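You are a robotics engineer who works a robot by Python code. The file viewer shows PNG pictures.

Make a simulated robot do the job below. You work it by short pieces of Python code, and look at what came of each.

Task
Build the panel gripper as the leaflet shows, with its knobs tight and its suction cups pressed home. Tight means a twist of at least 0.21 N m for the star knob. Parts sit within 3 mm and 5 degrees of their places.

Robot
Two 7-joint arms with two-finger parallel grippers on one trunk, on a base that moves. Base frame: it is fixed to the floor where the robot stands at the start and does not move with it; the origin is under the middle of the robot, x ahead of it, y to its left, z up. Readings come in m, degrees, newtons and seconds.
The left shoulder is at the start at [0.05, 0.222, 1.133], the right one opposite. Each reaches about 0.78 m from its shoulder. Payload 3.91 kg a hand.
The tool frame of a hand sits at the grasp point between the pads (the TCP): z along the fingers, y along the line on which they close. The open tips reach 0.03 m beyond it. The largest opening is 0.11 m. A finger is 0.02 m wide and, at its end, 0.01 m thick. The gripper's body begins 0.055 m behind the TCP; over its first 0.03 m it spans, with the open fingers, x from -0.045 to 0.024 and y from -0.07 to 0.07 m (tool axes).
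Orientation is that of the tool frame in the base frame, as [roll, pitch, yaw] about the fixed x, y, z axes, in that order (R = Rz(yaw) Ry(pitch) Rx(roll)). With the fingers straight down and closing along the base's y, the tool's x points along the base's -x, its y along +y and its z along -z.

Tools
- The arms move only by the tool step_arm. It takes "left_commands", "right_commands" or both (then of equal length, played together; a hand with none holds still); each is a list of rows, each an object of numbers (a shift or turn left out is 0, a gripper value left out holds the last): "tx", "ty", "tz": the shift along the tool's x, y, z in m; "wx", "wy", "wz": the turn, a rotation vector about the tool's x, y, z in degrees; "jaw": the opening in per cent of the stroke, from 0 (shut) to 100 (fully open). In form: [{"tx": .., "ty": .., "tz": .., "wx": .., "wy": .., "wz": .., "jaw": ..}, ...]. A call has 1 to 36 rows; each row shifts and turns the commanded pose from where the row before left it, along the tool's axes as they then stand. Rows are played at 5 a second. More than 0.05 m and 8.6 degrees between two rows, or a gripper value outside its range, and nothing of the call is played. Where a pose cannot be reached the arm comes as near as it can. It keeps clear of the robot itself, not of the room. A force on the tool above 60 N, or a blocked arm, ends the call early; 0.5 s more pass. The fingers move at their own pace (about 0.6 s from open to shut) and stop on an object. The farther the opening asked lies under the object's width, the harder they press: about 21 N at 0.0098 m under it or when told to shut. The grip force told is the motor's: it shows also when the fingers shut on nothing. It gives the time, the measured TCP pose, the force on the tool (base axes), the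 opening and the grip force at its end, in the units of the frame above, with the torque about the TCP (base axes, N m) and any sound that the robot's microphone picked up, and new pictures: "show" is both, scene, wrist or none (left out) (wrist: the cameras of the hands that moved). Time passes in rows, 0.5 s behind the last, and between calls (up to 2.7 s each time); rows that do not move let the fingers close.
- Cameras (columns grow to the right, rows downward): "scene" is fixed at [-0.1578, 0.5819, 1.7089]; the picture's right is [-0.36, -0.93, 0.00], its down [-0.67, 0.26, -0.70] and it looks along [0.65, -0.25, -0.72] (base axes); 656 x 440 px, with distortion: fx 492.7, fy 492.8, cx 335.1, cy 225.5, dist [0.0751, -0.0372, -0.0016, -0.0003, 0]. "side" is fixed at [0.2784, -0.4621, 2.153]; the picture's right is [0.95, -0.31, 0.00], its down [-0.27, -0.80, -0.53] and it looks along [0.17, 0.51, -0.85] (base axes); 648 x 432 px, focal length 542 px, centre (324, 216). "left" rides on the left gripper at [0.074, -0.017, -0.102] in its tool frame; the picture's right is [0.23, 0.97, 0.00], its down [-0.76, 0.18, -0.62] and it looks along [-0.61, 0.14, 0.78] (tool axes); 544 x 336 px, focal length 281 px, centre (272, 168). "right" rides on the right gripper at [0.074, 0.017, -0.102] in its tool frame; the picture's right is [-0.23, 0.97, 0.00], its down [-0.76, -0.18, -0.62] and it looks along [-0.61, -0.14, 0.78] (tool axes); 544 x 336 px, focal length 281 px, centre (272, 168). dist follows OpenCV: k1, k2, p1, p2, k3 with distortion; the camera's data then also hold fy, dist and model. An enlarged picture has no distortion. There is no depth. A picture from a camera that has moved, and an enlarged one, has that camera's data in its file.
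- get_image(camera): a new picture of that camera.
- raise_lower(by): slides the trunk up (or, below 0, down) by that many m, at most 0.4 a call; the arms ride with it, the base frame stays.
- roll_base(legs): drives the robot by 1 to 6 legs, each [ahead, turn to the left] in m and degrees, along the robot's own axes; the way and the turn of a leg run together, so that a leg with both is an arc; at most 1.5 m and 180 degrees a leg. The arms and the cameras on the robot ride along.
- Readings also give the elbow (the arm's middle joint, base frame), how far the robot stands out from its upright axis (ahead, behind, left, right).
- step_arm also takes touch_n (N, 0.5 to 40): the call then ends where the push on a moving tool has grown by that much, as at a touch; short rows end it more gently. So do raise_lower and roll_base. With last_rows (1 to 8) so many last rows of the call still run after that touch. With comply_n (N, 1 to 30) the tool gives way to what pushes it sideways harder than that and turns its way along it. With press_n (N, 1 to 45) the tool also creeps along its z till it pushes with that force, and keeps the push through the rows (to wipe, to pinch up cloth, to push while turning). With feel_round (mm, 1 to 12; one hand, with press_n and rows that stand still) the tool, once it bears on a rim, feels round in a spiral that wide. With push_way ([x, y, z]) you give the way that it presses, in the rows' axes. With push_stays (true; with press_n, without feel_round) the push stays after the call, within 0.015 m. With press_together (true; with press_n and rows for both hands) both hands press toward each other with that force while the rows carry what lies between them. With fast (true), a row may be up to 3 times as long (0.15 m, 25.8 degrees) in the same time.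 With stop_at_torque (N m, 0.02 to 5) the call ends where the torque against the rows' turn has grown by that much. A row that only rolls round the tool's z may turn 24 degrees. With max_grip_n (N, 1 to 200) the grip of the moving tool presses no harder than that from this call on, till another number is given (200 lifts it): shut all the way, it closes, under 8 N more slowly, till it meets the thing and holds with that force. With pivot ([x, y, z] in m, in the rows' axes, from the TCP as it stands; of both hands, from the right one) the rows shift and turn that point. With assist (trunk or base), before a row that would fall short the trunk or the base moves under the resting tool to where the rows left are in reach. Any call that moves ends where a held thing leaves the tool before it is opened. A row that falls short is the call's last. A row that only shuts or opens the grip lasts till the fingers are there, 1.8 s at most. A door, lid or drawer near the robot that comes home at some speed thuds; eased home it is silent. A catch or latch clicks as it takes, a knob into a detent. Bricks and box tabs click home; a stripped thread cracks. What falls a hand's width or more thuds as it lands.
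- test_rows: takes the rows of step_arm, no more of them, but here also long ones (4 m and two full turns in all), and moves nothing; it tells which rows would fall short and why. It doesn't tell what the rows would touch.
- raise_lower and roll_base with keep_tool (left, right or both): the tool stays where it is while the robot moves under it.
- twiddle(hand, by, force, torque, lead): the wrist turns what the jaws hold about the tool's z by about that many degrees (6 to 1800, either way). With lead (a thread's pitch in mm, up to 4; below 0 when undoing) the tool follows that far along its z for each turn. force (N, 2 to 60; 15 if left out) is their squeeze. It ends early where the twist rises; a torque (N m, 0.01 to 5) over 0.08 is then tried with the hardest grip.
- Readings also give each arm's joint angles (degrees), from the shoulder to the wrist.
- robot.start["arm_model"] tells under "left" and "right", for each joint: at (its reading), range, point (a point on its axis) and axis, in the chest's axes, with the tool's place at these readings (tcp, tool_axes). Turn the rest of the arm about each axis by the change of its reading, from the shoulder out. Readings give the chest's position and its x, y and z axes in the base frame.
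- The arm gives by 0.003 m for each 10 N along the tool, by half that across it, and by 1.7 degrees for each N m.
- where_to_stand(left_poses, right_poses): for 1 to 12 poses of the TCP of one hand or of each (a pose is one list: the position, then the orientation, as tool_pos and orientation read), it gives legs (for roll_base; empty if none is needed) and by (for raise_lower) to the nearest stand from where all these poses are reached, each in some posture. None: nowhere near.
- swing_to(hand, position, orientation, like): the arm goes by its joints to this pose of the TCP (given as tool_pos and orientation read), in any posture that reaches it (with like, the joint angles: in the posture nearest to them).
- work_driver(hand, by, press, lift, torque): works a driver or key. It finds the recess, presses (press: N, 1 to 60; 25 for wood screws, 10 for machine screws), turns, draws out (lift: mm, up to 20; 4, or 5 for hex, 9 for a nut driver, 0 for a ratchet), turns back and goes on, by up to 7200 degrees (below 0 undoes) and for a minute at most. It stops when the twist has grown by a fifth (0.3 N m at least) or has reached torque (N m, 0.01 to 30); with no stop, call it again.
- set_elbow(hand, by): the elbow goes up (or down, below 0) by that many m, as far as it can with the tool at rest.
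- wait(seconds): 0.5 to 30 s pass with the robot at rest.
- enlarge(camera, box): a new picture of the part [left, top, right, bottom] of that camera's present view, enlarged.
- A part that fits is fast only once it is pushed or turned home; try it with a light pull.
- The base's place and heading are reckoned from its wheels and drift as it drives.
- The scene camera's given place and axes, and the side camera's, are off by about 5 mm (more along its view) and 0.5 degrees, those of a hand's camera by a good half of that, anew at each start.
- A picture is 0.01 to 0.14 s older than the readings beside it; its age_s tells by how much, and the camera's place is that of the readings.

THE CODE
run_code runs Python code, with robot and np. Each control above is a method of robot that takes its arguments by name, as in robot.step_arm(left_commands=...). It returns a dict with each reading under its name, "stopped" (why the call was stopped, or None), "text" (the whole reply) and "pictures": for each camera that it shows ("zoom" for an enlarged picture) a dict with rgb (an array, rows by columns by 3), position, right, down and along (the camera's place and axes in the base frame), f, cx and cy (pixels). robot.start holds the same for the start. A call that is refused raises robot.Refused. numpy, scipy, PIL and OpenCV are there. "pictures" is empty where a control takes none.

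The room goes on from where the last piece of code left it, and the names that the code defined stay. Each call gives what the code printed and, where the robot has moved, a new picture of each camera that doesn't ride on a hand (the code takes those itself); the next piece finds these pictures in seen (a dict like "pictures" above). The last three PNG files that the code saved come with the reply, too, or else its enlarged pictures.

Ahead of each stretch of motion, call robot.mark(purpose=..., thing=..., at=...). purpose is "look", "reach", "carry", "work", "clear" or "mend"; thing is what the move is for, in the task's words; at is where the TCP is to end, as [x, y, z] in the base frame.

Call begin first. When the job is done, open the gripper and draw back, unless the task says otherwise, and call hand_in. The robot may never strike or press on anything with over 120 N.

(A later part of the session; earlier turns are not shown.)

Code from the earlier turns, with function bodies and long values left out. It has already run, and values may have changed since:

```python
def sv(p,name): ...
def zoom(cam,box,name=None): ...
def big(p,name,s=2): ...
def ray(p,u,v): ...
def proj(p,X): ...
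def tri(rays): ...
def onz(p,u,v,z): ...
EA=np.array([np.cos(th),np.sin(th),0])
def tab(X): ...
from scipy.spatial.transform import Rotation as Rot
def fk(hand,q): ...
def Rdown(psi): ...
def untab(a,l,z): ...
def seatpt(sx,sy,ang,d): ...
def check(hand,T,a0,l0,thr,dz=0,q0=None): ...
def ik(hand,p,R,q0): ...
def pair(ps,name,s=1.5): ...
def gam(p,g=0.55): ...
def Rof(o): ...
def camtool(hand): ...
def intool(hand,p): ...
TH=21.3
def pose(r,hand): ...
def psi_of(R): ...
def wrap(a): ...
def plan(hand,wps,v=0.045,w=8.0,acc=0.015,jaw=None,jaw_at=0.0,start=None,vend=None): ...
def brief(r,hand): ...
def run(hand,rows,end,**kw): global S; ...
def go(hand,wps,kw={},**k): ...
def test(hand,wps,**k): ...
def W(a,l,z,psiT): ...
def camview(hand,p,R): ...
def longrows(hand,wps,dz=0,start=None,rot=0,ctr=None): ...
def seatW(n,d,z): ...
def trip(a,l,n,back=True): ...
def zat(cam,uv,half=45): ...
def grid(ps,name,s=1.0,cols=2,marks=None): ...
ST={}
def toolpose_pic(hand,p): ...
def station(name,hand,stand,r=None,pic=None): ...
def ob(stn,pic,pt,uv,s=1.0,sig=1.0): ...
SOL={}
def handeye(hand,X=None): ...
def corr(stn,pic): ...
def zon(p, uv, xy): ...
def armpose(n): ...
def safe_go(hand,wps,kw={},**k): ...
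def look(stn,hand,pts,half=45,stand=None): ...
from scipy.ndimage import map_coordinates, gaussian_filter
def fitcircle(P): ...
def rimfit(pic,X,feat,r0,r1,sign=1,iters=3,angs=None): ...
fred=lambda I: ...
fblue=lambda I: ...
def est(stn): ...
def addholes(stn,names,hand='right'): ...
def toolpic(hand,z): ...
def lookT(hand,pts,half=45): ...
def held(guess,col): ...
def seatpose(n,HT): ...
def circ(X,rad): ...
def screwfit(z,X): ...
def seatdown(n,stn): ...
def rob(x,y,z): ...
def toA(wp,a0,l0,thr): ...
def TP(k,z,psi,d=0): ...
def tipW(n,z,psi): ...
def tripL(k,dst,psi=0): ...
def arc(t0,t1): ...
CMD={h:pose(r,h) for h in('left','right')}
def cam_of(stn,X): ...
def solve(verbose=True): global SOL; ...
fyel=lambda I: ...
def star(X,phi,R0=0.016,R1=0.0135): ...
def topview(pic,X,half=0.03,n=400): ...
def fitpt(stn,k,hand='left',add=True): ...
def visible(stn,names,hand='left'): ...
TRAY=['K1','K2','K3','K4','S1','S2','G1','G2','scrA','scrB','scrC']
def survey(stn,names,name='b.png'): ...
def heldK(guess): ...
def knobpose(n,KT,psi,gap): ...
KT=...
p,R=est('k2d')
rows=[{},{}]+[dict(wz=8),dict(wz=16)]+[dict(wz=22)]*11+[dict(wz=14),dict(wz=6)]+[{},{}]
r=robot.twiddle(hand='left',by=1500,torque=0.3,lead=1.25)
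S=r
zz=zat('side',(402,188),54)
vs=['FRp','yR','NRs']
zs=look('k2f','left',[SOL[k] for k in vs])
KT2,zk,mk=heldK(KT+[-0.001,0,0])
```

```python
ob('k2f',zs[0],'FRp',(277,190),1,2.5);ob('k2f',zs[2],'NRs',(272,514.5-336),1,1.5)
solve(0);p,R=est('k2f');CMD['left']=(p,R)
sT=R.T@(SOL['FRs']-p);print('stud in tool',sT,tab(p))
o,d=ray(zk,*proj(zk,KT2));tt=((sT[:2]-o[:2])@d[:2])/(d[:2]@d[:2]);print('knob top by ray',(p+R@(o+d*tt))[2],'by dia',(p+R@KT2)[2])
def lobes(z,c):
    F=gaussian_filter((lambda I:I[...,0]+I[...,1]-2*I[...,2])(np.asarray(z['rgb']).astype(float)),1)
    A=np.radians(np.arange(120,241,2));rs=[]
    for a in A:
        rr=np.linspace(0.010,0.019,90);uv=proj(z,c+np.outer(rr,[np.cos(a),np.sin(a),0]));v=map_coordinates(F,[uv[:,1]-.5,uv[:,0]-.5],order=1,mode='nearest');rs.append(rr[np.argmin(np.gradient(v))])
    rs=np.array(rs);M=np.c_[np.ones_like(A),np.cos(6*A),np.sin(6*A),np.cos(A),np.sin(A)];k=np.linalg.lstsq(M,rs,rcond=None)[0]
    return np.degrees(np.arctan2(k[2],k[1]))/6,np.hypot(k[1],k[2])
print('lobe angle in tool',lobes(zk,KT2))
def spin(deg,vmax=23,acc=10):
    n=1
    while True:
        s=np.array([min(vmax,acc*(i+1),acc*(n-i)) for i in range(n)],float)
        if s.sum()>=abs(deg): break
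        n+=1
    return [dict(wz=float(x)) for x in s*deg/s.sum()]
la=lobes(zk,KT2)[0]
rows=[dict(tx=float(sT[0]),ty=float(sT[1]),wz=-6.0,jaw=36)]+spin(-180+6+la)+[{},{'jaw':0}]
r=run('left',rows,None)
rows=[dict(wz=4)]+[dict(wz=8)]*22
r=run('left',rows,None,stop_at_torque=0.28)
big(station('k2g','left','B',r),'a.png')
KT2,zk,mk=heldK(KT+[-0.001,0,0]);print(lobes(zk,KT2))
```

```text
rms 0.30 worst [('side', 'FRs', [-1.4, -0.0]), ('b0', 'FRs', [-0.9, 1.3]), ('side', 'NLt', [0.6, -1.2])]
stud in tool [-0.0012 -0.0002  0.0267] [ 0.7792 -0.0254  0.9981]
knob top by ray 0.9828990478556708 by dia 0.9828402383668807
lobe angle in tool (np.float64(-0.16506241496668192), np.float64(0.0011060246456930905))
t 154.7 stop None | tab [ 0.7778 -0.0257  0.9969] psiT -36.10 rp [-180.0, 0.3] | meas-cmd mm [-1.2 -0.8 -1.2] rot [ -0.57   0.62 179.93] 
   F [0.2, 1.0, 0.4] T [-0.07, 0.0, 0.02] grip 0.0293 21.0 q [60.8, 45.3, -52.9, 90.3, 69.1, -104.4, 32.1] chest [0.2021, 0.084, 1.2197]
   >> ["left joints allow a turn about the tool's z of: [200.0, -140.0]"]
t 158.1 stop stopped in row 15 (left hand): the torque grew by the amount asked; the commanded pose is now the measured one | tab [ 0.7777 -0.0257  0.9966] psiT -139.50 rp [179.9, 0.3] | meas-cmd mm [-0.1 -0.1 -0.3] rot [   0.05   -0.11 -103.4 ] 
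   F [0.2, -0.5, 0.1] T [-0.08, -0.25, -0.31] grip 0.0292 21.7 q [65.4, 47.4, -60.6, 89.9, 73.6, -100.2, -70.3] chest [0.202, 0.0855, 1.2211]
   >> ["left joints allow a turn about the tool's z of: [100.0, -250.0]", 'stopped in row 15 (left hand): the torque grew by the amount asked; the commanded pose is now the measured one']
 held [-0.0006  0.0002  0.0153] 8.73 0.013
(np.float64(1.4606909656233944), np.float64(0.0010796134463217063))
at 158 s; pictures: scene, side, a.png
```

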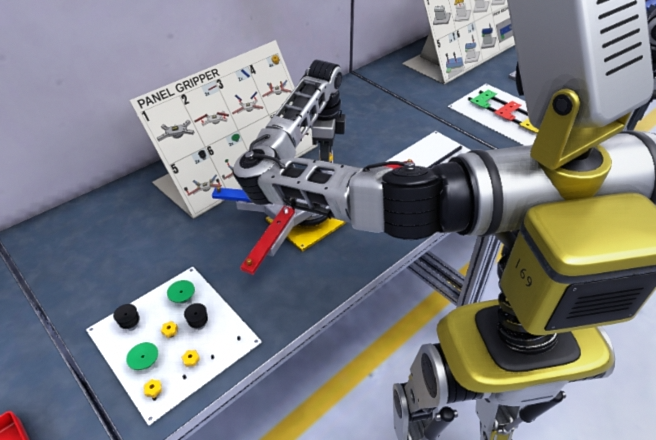

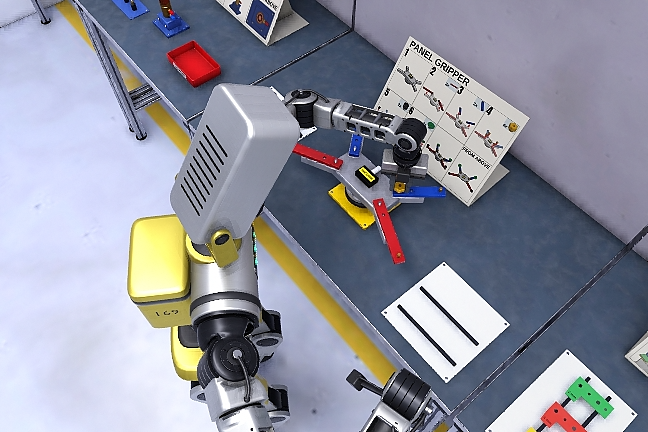

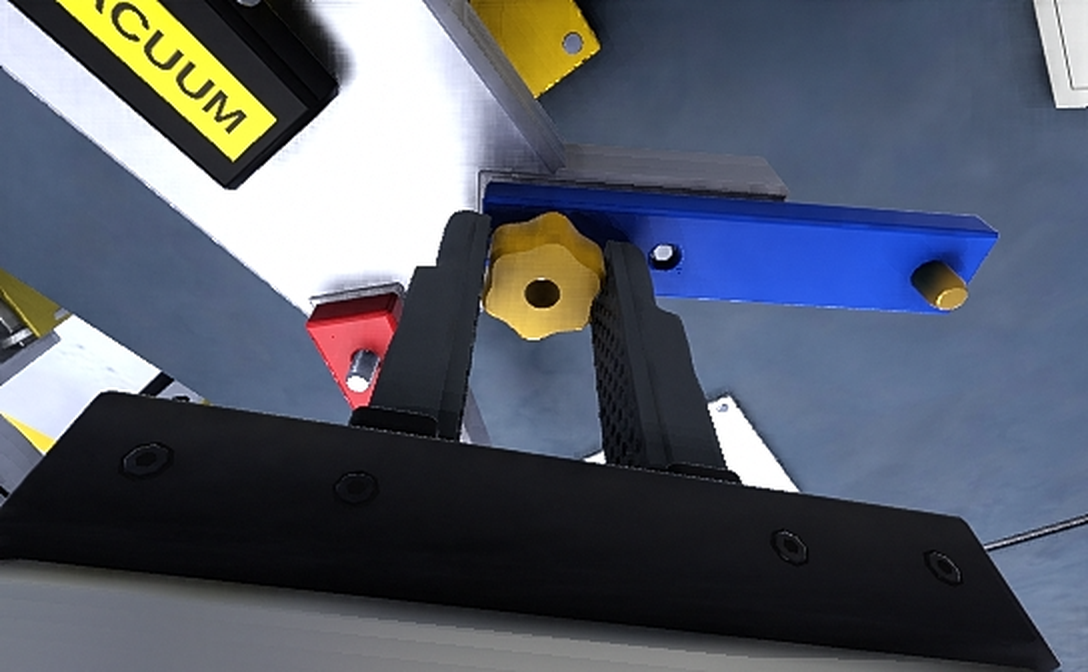

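```python
p,R=pose(r,'left')
w=R.T@np.array([-0.14,-0.43,0])
rows=[dict(wx=float(w[0]),wy=float(w[1]),wz=1.0),dict(wz=1.0),dict(wz=1.0),{},{},{}]
r=run('left',rows,None)
KT2,zk,mk=heldK(KT+[-0.001,0,0]);print(lobes(zk,KT2))
```

```text
t 159.4 stop None | tab [ 0.7786 -0.0249  0.9964] psiT -141.10 rp [179.8, 0.3] | meas-cmd mm [ 0.6  1.1 -0.2] rot [-0.05 -0.09 -1.6 ] 
   F [0.9, 0.7, 0.2] T [0.08, 0.15, 0.39] grip 0.029 20.9 q [65.3, 47.6, -60.5, 90.1, 73.6, -99.9, -71.8] chest [0.202, 0.0856, 1.221]
   >> ["left joints allow a turn about the tool's z of: [100.0, -250.0]"]
 held [-0.001   0.0002  0.0153] 8.73 0.013
(np.float64(0.06561675206961806), np.float64(0.0010932899002162903))
at 159 s; pictures: scene, side, 325_zoom.png
```

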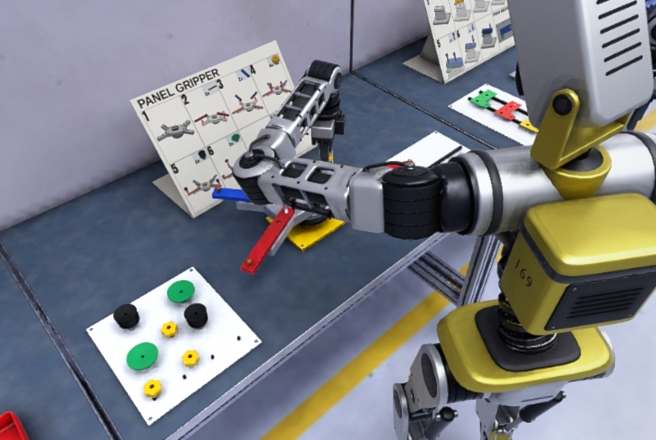

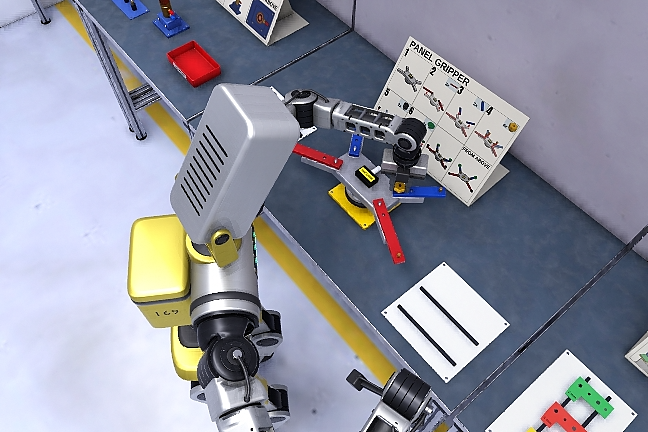

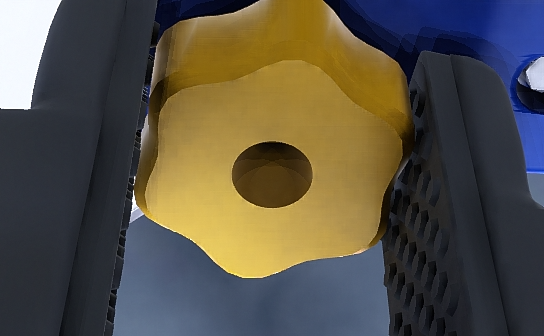

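```python
def leave(thing,jaw=38,up=0.035):
    p,R=pose(S,'left');R=Rot.from_matrix([R,Rdown(psi_of(R))]).mean().as_matrix();CMD['left']=(p,R)
    robot.mark(purpose='clear',thing=thing,at=[float(x) for x in p+[0,0,up]])
    return run('left',[{'jaw':jaw},{},dict(tz=-0.012),dict(tz=-(up-0.012))],(p-R[:,2]*up,R))
def toknob(k,psT,via):
    g=np.r_[SOL[k][:2],0.890];ps=psT+TH
    robot.mark(purpose='reach',thing='star knob',at=[float(x) for x in g])
    r=safe_go('left',via+[(g+[0,0,0.07],ps),(g+[0,0,0.035],ps)],jaw=36)
    big(station(k+'a','left','B',r),'a.png');return r
leave('star knob')
r=toknob('K3',-8.5,[W(0.76,0.04,1.06,-120),W(0.68,0.27,1.06,-62),W(0.615,0.45,1.0,-17)])
TRAY.remove('K2');res=survey('K3a',TRAY)
big(zat('side',(402,188),54),'c.png')
```

```text
t 160.9 stop None | tab [ 0.7764 -0.0244  1.0321] psiT -141.60 rp [179.2, 0.2] | meas-cmd mm [-2.3 -0.4  0.7] rot [-0.39 -0.58 -0.5 ] 
   F [0.7, -0.4, 0.2] T [0.01, -0.02, 0.02] grip 0.0422 0.1 q [68.6, 47.8, -58.8, 91.3, 75.7, -104.1, -71.5] chest [0.202, 0.0855, 1.221]
   >> ["left joints allow a turn about the tool's z of: [100.0, -240.0]"]
t 165.4 stop None | tab [0.6064 0.4826 0.9216] psiT -9.20 rp [-179.7, 0.4] | meas-cmd mm [ 1.9  2.7 -3.4] rot [-0.21 -0.46 -0.7 ] 
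   F [0.2, 0.2, 0.3] T [0.04, -0.03, 0.02] grip 0.039 0.0 q [66.2, 129.1, -107.2, 100.9, 100.7, -52.2, -10.8] chest [0.2011, 0.0858, 1.2208]
   >> ["left joints allow a turn about the tool's z of: [160.0, -220.0]"]
  K1 off mm [1.6 0.3] dia 8.78 0.013 ok
  K3 off mm [ 0.1 -0.6] dia 11.56 0.781 REJECTED
  K4 off mm [1.  0.8] dia 8.81 0.012 ok
  S2 off mm [-0.8 -0.4] dia 3.36 0.642 REJECTED
  G2 off mm [ 0.9 -1.7] dia 8.58 0.603 REJECTED
at 165 s; pictures: scene, side, a.png, b.png, c.png
```

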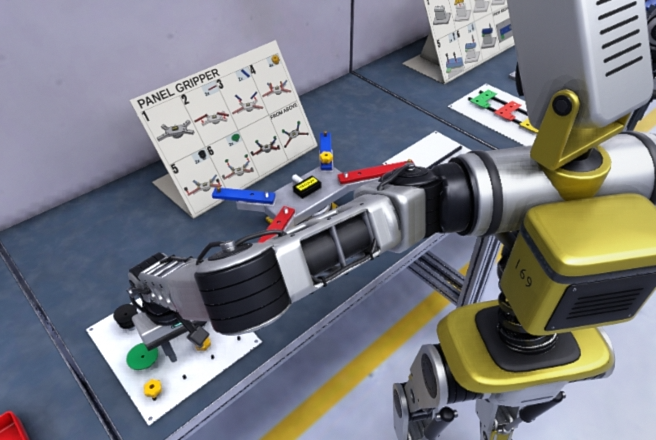

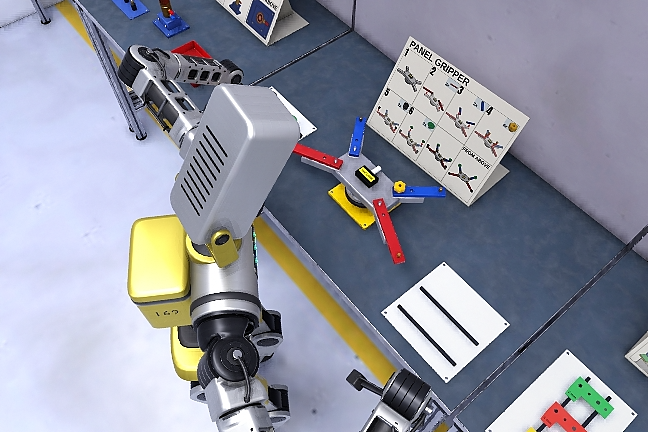

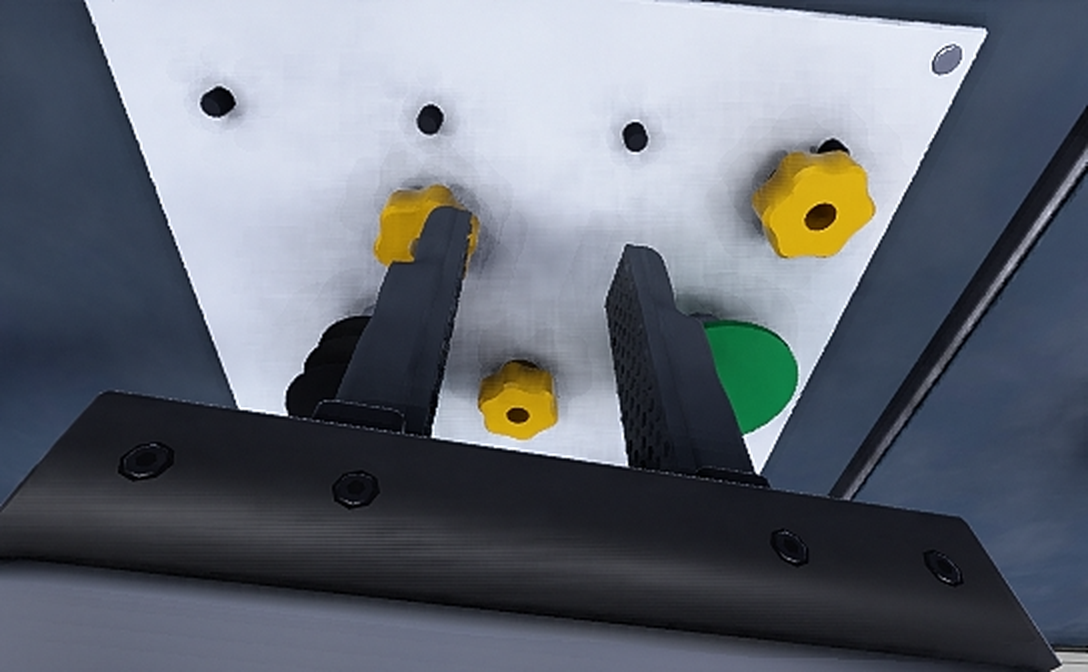

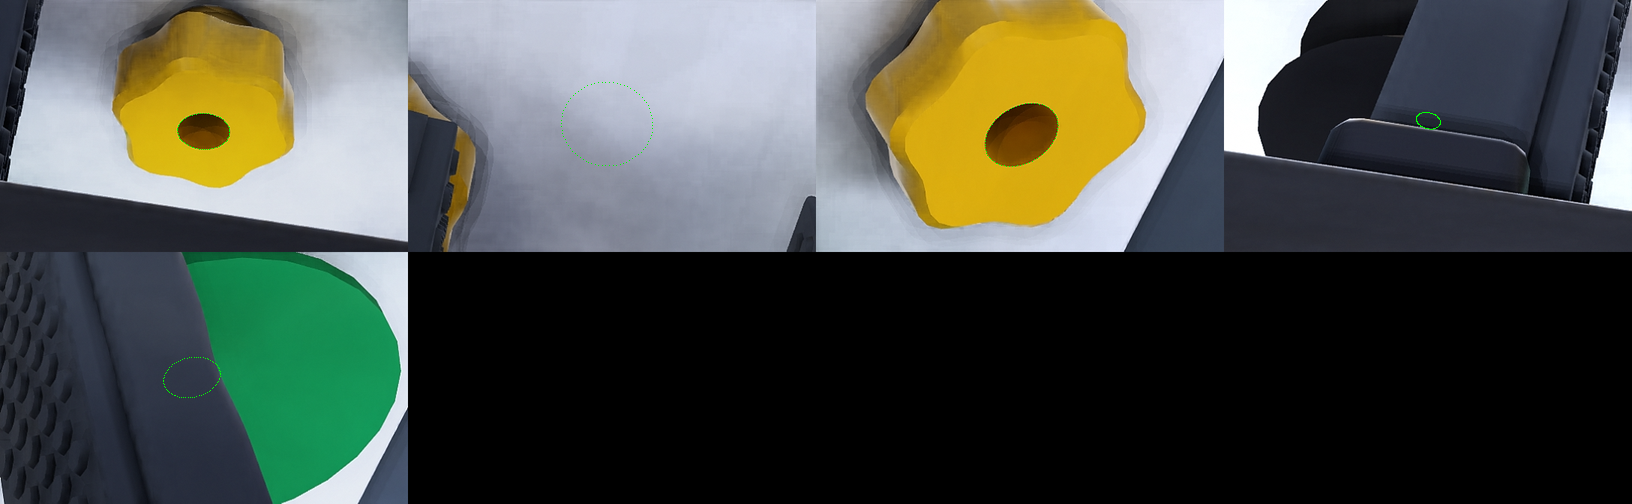

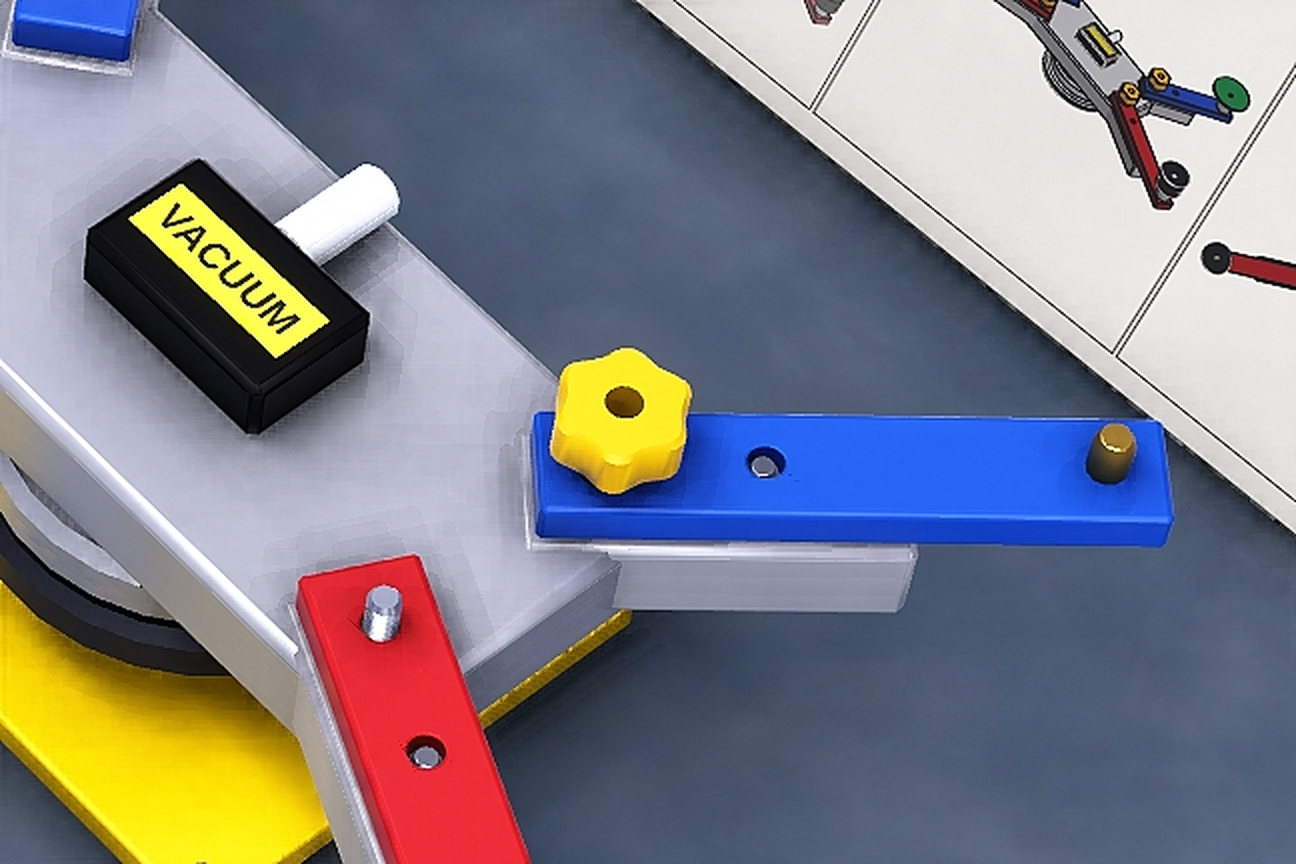

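```python
print(r['text'])
z1=zoom('scene',[140,290,260,380]);big(z1,'a.png')
z2=zoom('left',[150,60,290,200]);big(z2,'b.png')
rows,end=plan('left',[W(0.76,0.04,1.06,-120),W(0.68,0.27,1.06,-62),W(0.615,0.45,1.0,-17),(np.r_[SOL['K3'][:2],0.96],-8.5+TH),(np.r_[SOL['K3'][:2],0.925],-8.5+TH)],start=(untab(0.7786,-0.0249,1.0314),Rdown(-141.1+TH)))
p,R=untab(0.7786,-0.0249,1.0314),Rdown(-141.1+TH)
for w in rows:
    p=p+R@np.array([w['tx'],w['ty'],w['tz']]);R=R@Rot.from_rotvec(np.radians([w['wx'],w['wy'],w['wz']])).as_matrix();print(tab(p),round(psi_of(R)-TH,1))
```

```text
clock: 165.4
left_tool_pos: [0.3897, 0.6699, 0.9216]
left_orientation: [-179.7, 0.4, -167.9]
left_wrist_force: [0.2, 0.2, 0.3]
left_torque: [0.04, -0.03, 0.02]
left_grip_width: 0.039
left_grip_force: 0.0
left_joint angles: [66.2, 129.1, -107.2, 100.9, 100.7, -52.2, -10.8]
left_elbow: [0.1851, 0.5651, 1.2853]
right_tool_pos: [0.4617, -0.3038, 1.1163]
right_orientation: [-179.9, 0.0, 143.5]
right_wrist_force: [0.7, 0.1, -0.6]
right_torque: [0.01, -0.02, 0.0]
right_grip_width: 0.0439
right_grip_force: 0.1
right_joint angles: [66.4, 76.7, -45.0, 123.4, 97.8, -111.4, 71.3]
right_elbow: [0.2288, -0.4408, 1.1981]
left joints allow a turn about the tool's z of: [160.0, -220.0]
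trunk travel left (down, up): [-0.463, 0.019]
robot x, y, heading: [0.2026, 0.0883, -11.1]
stands out: [0.379, 0.293, 0.671, 0.577]
chest position: [0.2011, 0.0858, 1.2208]
chest axes: [[0.9809, -0.1944, 0.0], [0.1944, 0.9809, 0.0], [0.0, 0.0, 1.0]]
[ 0.7766 -0.0175  1.036 ] -138.5
[ 0.7724 -0.0022  1.0456] -133.3
[0.7655 0.0219 1.057 ] -125.5
[0.7575 0.0479 1.06  ] -117.7
[0.7484 0.0761 1.06  ] -109.9
[0.7383 0.106  1.06  ] -102.1
[0.7274 0.1372 1.06  ] -94.3
[0.7161 0.1693 1.06  ] -86.5
[0.7045 0.2016 1.06  ] -78.7
[0.6929 0.2339 1.06  ] -70.9
[0.6816 0.2656 1.06  ] -63.1
[0.6704 0.2969 1.0584] -55.3
[0.6591 0.3286 1.0528] -47.5
[0.6476 0.3604 1.0437] -39.7
[0.6362 0.3919 1.0314] -31.9
[0.625  0.4228 1.0162] -24.1
[0.6141 0.4526 0.9983] -16.3
[0.6043 0.4789 0.9686] -9.0
[0.6036 0.4807 0.9396] -8.5
[0.6036 0.4807 0.925 ] -8.5
at 165 s; pictures: a.png, b.png
```

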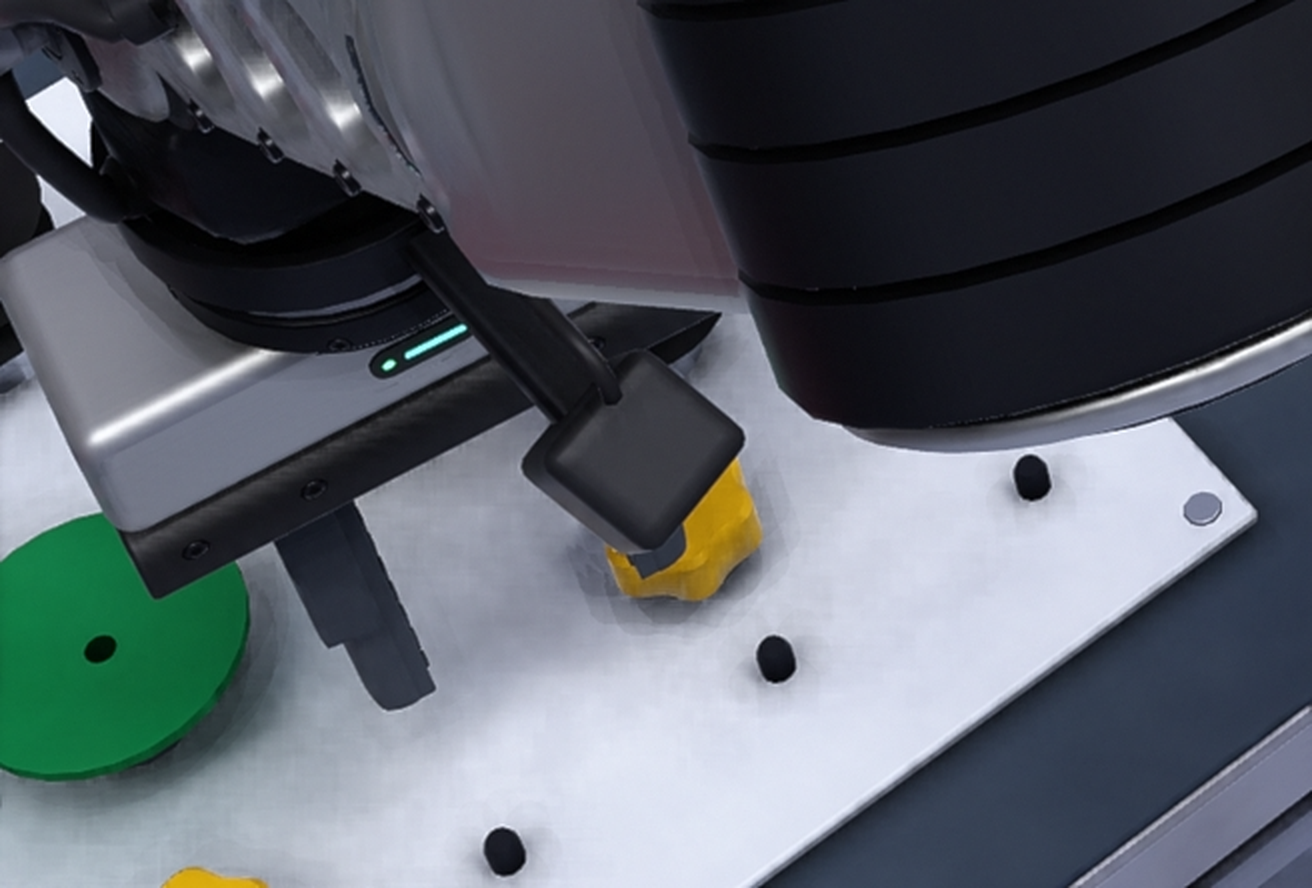

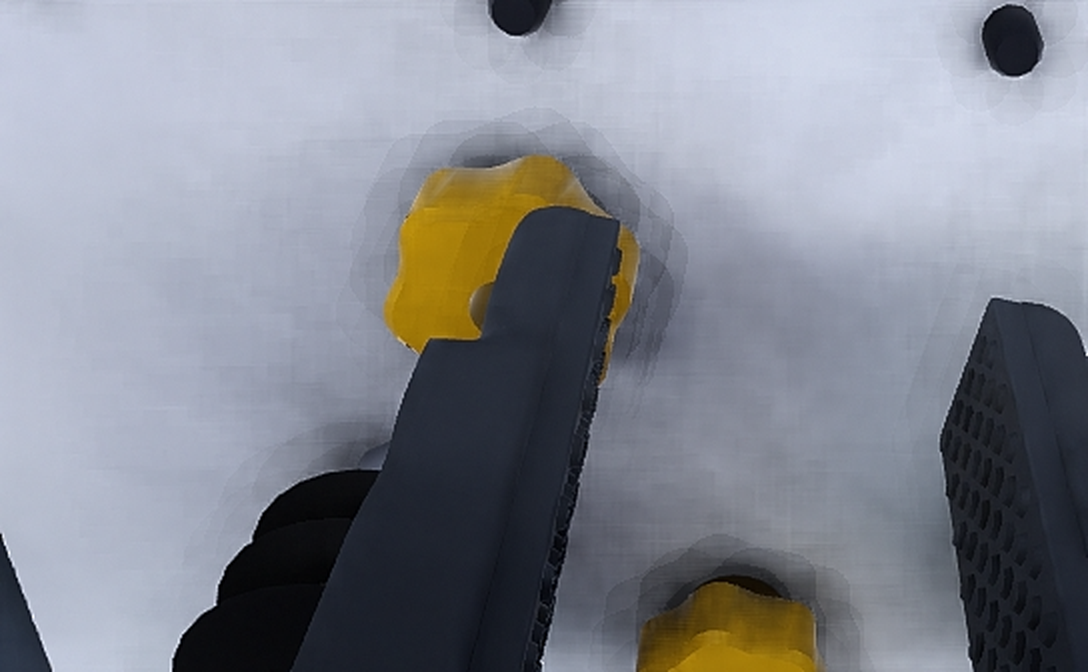

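```python
solve(0);p,R=est('K3a');CMD['left']=(p,R)
q=corr('K3a',z2);X=onz(q,503/2,306/2,SOL['K3'][2]);print(tab(X))
zq=look('K3a','left',[X],half=45)[0];q2=corr('K3a',zq)
tv=topview(q2,X,n=600);tv2=topview(corr('scene',z1),X,n=600)
grid([tv,tv2],'a.png',1,marks=[[np.array([300,300]),np.array([[300+44*np.cos(a),300+44*np.sin(a)] for a in np.arange(0,6.28,.1)]),np.array([[300+158*np.cos(a),300+158*np.sin(a)] for a in np.arange(0,6.28,.03)])]]*2)
```

```text
rms 0.30 worst [('side', 'FRs', [-1.4, -0.0]), ('b0', 'FRs', [-0.9, 1.3]), ('side', 'NLt', [0.6, -1.2])]
[0.6164 0.4466 0.8747]
at 165 s; pictures: a.png
```

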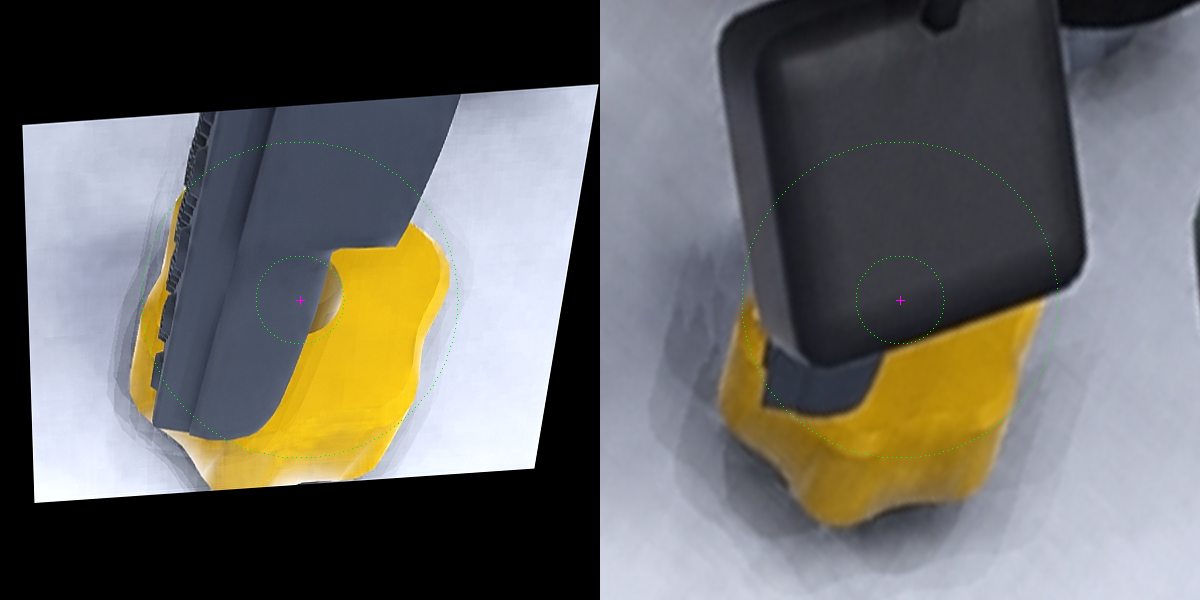

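```python
X=X+EA*0.0007;g=np.r_[X[:2],0.890];ps=-18+TH
robot.mark(purpose='mend',thing='star knob',at=[float(x) for x in g])
r=go('left',[(g+[0,0,0.027],ps)],v=0.02,acc=0.008)
big(station('K3b','left','B',r),'a.png')
TRAY.remove('K3');res=survey('K3b',TRAY);solve(0)
p,R=est('K3b');KT,zk,mk=heldK(R.T@(X-p));la=lobes(zk,KT);print(la,tab(p+R@KT))
grid([zk],'c.png',1.5,cols=1,marks=[mk])
```

```text
t 166.6 stop None | tab [0.6184 0.4459 0.9161] psiT -17.90 rp [179.9, 0.1] | meas-cmd mm [ 1.5 -0.2 -0.9] rot [ 0.11 -0.09  0.1 ] 
   F [-0.1, 0.7, 0.1] T [0.01, -0.03, -0.01] grip 0.039 0.1 q [64.4, 126.1, -105.6, 106.1, 96.2, -51.2, -9.8] chest [0.2011, 0.0858, 1.2207]
   >> ["left joints allow a turn about the tool's z of: [160.0, -180.0]"]
  K1 off mm [ 0.7 -2.1] dia 8.52 0.703 REJECTED
  K4 off mm [-0.2 -0.2] dia 8.76 0.012 ok
  S2 off mm [-0.5 -0. ] dia 5.95 0.011 ok
  G2 off mm [-0.3 -0.2] dia 5.94 0.01 ok
rms 0.30 worst [('side', 'FRs', [-1.4, -0.0]), ('b0', 'FRs', [-0.9, 1.3]), ('side', 'NLt', [0.6, -1.2])]
 held [0.0014 0.0004 0.042 ] 8.74 0.013
(np.float64(0.3788291259080104), np.float64(0.0011787450067378817)) [0.6173 0.4469 0.8747]
at 167 s; pictures: scene, side, a.png, b.png, c.png
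```

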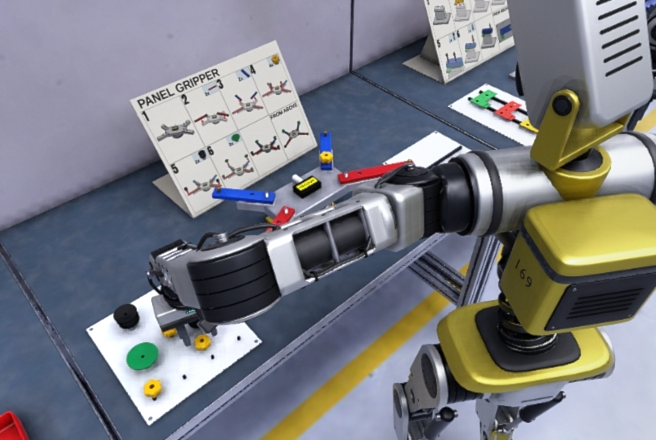

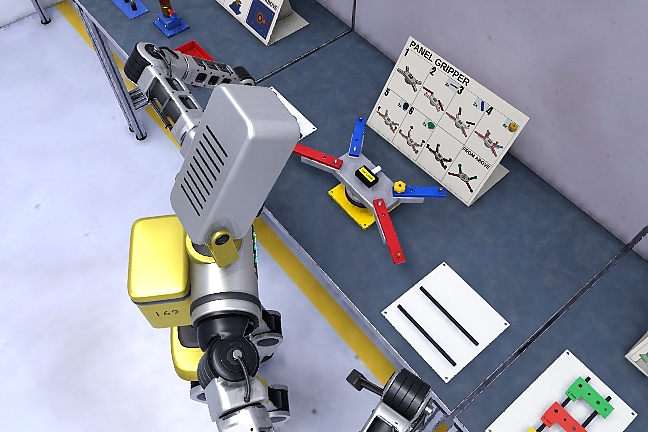

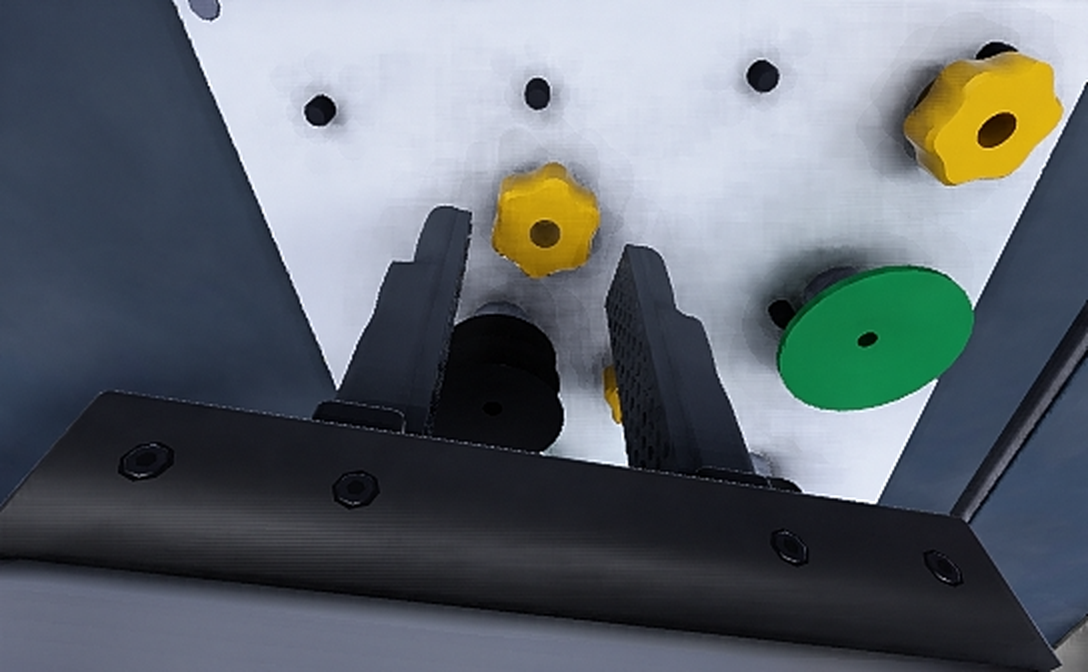

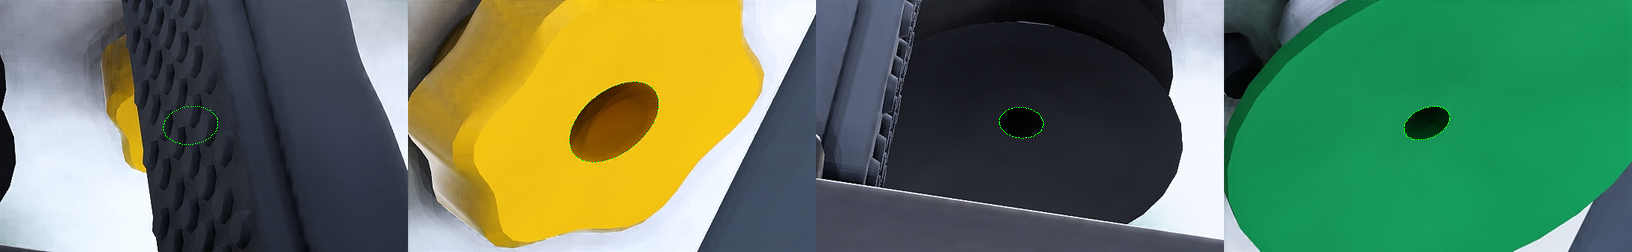

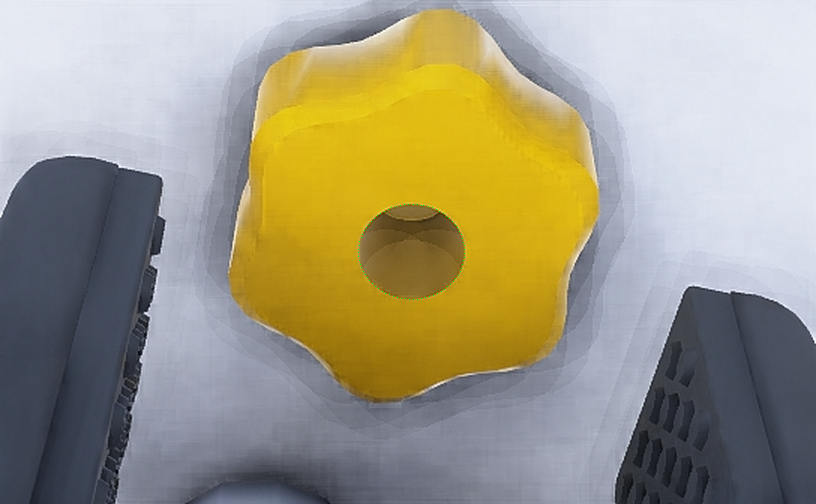

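```python
def graspknob(stn,X,la,tag):
    global KT
    p,R=est(stn);CMD['left']=(p,R);g=np.r_[X[:2],0.890];ps=psi_of(R)-la
    robot.mark(purpose='reach',thing='star knob',at=[float(x) for x in g])
    rows,end=plan('left',[(g+[0,0,0.012],ps),(g,ps)],v=0.015,acc=0.007)
    r=run('left',rows+[{},{'jaw':0}],end)
    station(tag,'left','B',r);survey(tag,TRAY,'d.png');solve(0)
    p,R=est(tag);CMD['left']=(p,R)
    KT,zk,mk=heldK(R.T@(X-p));print('tilt',np.degrees(Rot.from_matrix(R@Rdown(psi_of(R)).T).as_rotvec()),'lobes',lobes(zk,KT))
    assert 0.027<r['left_grip_width']<0.030
    return p,R
def carryknob(n,psT,via,tag,marks):
    global KT,zs,vs
    p,R=CMD['left'];ps=psT+TH;t=knobpose(n,KT,ps,0.028)
    robot.mark(purpose='carry',thing='star knob',at=[float(x) for x in t-[0,0,0.034]])
    r=safe_go('left',[(p+[0,0,0.05],psi_of(R))]+via+[(t+[0,0,0.012],ps),(t,ps)],acc=0.012)
    big(station(tag,'left','B',r),'a.png')
    KT,zk,mk=heldK(KT)
    vs=visible(tag,marks);print(vs);zs=look(tag,'left',[SOL[k] for k in vs])
    grid(zs,'b.png',1,cols=3,marks=[[proj(z,SOL[k])] for z,k in zip(zs,vs)])
KH=0.022
graspknob('K3b',p+R@KT,la[0],'K3c')
carryknob('NR',55,[W(0.625,0.40,1.03,-8),W(0.68,0.17,1.075,28)],'K3d',['NRs','NRp','FRp','FRt','NRt','yR','yL','NLs'])
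```

```text
t 168.1 stop None | tab [0.6184 0.4474 0.8888] psiT -18.40 rp [-180.0, 0.0] | meas-cmd mm [ 0.8  0.9 -1.2] rot [-0.  -0.  -0.1] 
   F [-0.1, 0.6, -0.5] T [0.02, 0.0, -0.01] grip 0.0291 21.1 q [67.7, 123.0, -112.3, 103.3, 94.1, -47.5, -9.6] chest [0.2016, 0.0858, 1.2239]
   >> ["left joints allow a turn about the tool's z of: [160.0, -180.0]"]
  K1 off mm [-0.1 -0.9] dia 6.88 0.452 REJECTED
  K4 off mm [ 0.7 -0.4] dia 8.76 0.011 ok
  G2 off mm [ 0.8 -0.4] dia 5.94 0.011 ok
  scrC off mm [ 1.  -0.8] dia 7.78 0.056 ok
rms 0.30 worst [('side', 'FRs', [-1.4, -0.0]), ('b0', 'FRs', [-0.9, 1.3]), ('side', 'NLt', [0.6, -1.2])]
 held [-0.0005  0.0002  0.0153] 8.73 0.016
tilt [ 0.0007  0.0552 -0.    ] lobes (np.float64(0.20169026312547633), np.float64(0.0010983199882825254))
t 171.9 stop None | tab [ 0.709  -0.0242  1.0349] psiT 55.20 rp [-179.9, 0.0] | meas-cmd mm [ 0.5  0.7 -2. ] rot [-0.02 -0.1   0.2 ] 
   F [0.0, -0.9, -0.7] T [-0.04, -0.01, -0.01] grip 0.0291 21.2 q [70.3, 52.3, -64.4, 107.5, 81.3, -102.6, 139.3] chest [0.2014, 0.0847, 1.2227]
   >> ["left joints allow a turn about the tool's z of: [310.0, -30.0]"]
 held [-0.0005  0.0002  0.0153] 8.76 0.013
['NRs', 'NRp', 'FRp', 'yR', 'yL']
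at 172 s; pictures: scene, side, d.png, a.png, b.png
```

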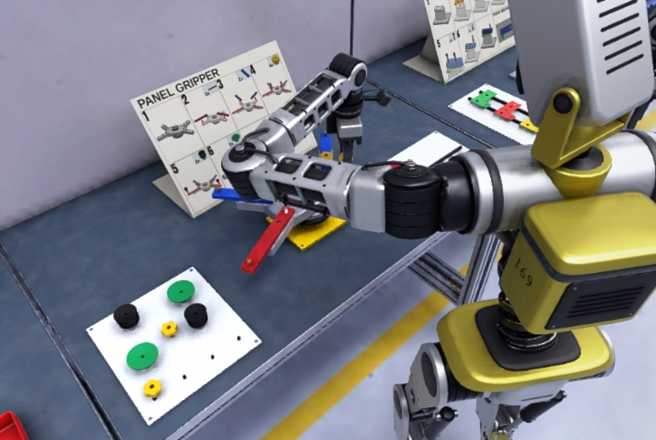

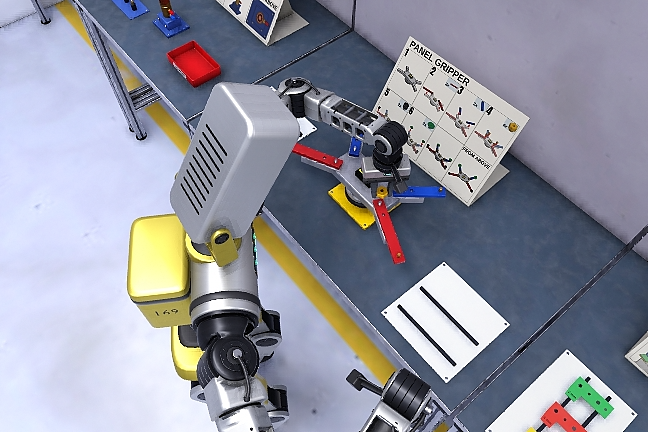

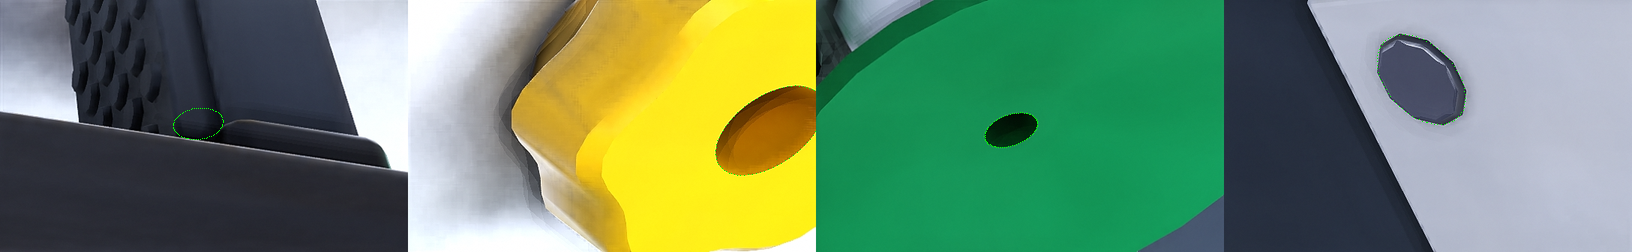

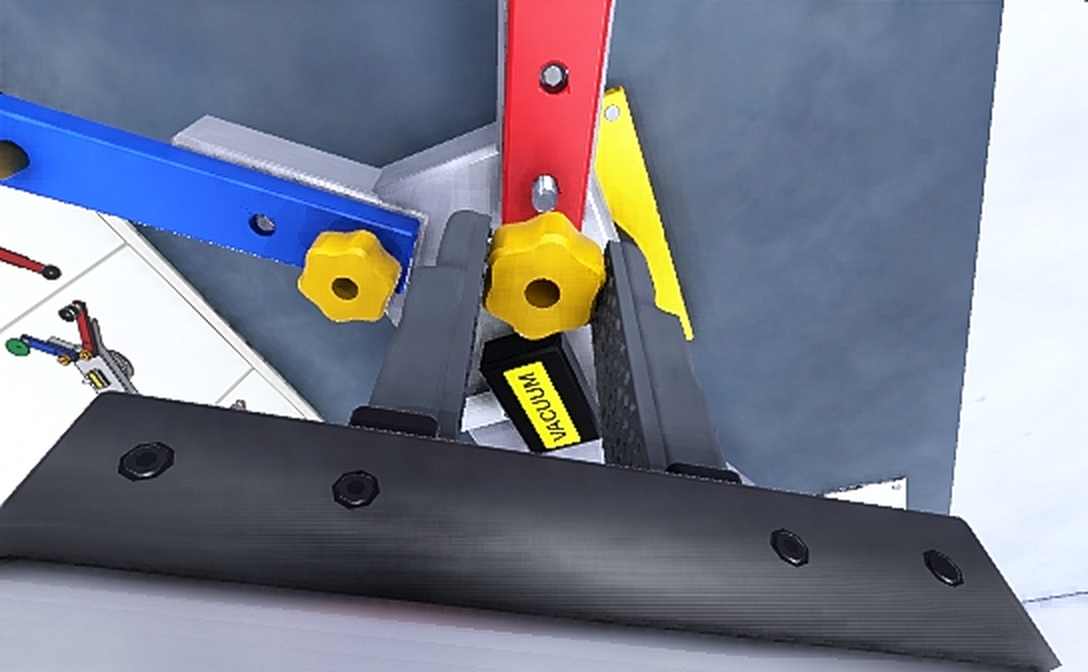

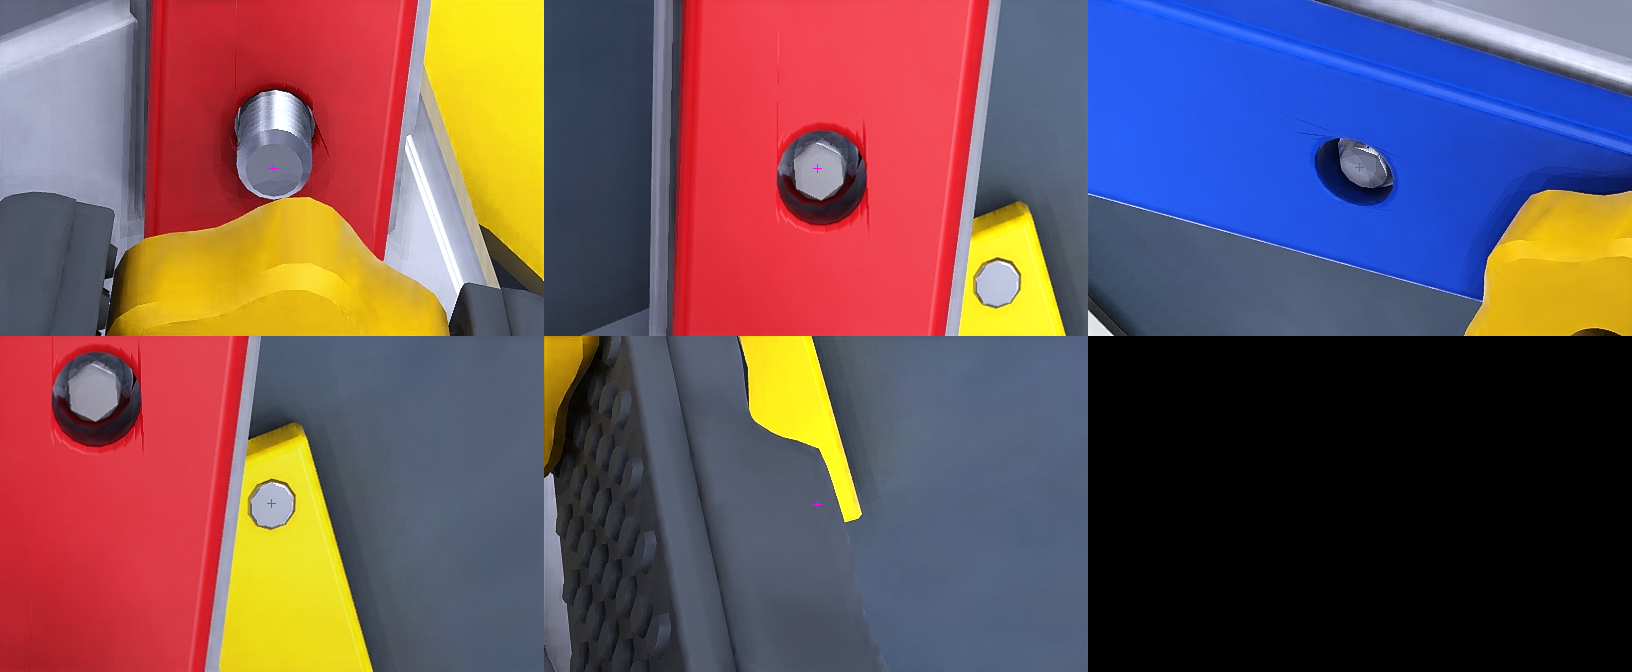

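```python
ob('K3d',zs[0],'NRs',(274.5,169),1,1.5);ob('K3d',zs[1],'NRp',(276,171),1,2);ob('K3d',zs[2],'FRp',(276,166),1,2.5);ob('K3d',zs[3],'yR',(272,168),1,1.3)
def seton(n,stn):
    solve(0);p,R=est(stn);CMD['left']=(p,R)
    ps=psi_of(R);t=knobpose(n,KT,ps,0);print('corr',(t-p)*1000)
    rows,end=plan('left',[(t+[0,0,0.012],ps),(t+[0,0,0.003],ps)],v=0.01,acc=0.006)
    r=run('left',rows,end)
    rows,end=plan('left',[(t-[0,0,0.0065],ps)],v=0.0025,acc=0.0025)
    r=run('left',rows,end,touch_n=4)
    sunk=(t[2]-r['left_tool_pos'][2])*1000;print('sunk',sunk)
    return r,sunk
def firstturn(deg=300):
    p,R=CMD['left']
    robot.mark(purpose='work',thing='star knob',at=[float(x) for x in p-[0,0,0.004]])
    return run('left',[{}]+spin(deg),None,press_n=5,stop_at_torque=0.2,pivot=[float(KT[0]),float(KT[1]),0.0])
r,sunk=seton('NR','K3d')
assert sunk>3.5
r=firstturn()
big(station('K3e','left','B',r),'a.png')
KT2,zk,mk=heldK(KT)
vs=visible('K3e',['NRp','FRp','FRt','NRt','yR','yL','NLs']);print(vs);zs=look('K3e','left',[SOL[k] for k in vs])
grid(zs,'b.png',1,cols=3,marks=[[proj(z,SOL[k])] for z,k in zip(zs,vs)])
```

```text
rms 0.30 worst [('side', 'FRs', [-1.4, -0.0]), ('b0', 'FRs', [-0.9, 1.3]), ('side', 'NLt', [0.6, -1.2])]
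corr [ -0.3991  -0.7771 -27.6245]
t 173.2 stop None | tab [ 0.7086 -0.0239  1.0109] psiT 55.20 rp [179.7, -0.1] | meas-cmd mm [ 0.1  0.8 -1. ] rot [-0.03  0.32  0.06] 
   F [-0.2, 0.4, -0.6] T [0.0, -0.01, 0.02] grip 0.0291 21.1 q [67.6, 52.1, -65.6, 106.8, 79.0, -100.0, 138.5] chest [0.2014, 0.0846, 1.2227]
   >> ["left joints allow a turn about the tool's z of: [310.0, -30.0]"]
t 174.8 stop stopped in row 4 (left hand): the force on the tool changed by as much as was asked; the commanded pose now lies on the row's line, as far along as the tool got | tab [ 0.7076 -0.0235  1.0022] psiT 55.10 rp [179.6, 0.3] | meas-cmd mm [-1.   0.8 -0.2] rot [ 0.39  0.32 -0.04] 
   F [-1.2, 3.1, 0.6] T [-0.02, 0.05, 0.06] grip 0.0291 21.2 q [66.7, 51.8, -66.1, 106.6, 77.9, -99.3, 138.5] chest [0.2011, 0.085, 1.2227]
   >> ["left joints allow a turn about the tool's z of: [310.0, -30.0]", "stopped in row 4 (left hand): the force on the tool changed by as much as was asked; the commanded pose now lies on the row's line, as far along as the tool got"]
sunk 6.675836339728569
t 178.7 stop None | tab [ 0.7076 -0.0233  1.0003] psiT 115.10 rp [-179.9, 0.1] | meas-cmd mm [-0.1  0.2 -1.9] rot [-0.05 -0.56 60.  ] 
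   F [-4.5, 4.2, 5.6] T [-0.04, -0.06, 0.04] grip 0.0291 21.3 q [72.1, 53.2, -73.5, 106.8, 80.4, -95.2, -160.7] chest [0.2008, 0.0862, 1.2228]
   >> ["left joints allow a turn about the tool's z of: [10.0, -340.0]"]
 held [-0.0005  0.0002  0.0153] 8.77 0.013
['NRp', 'yR', 'yL']
at 179 s; pictures: scene, side, a.png, b.png
```

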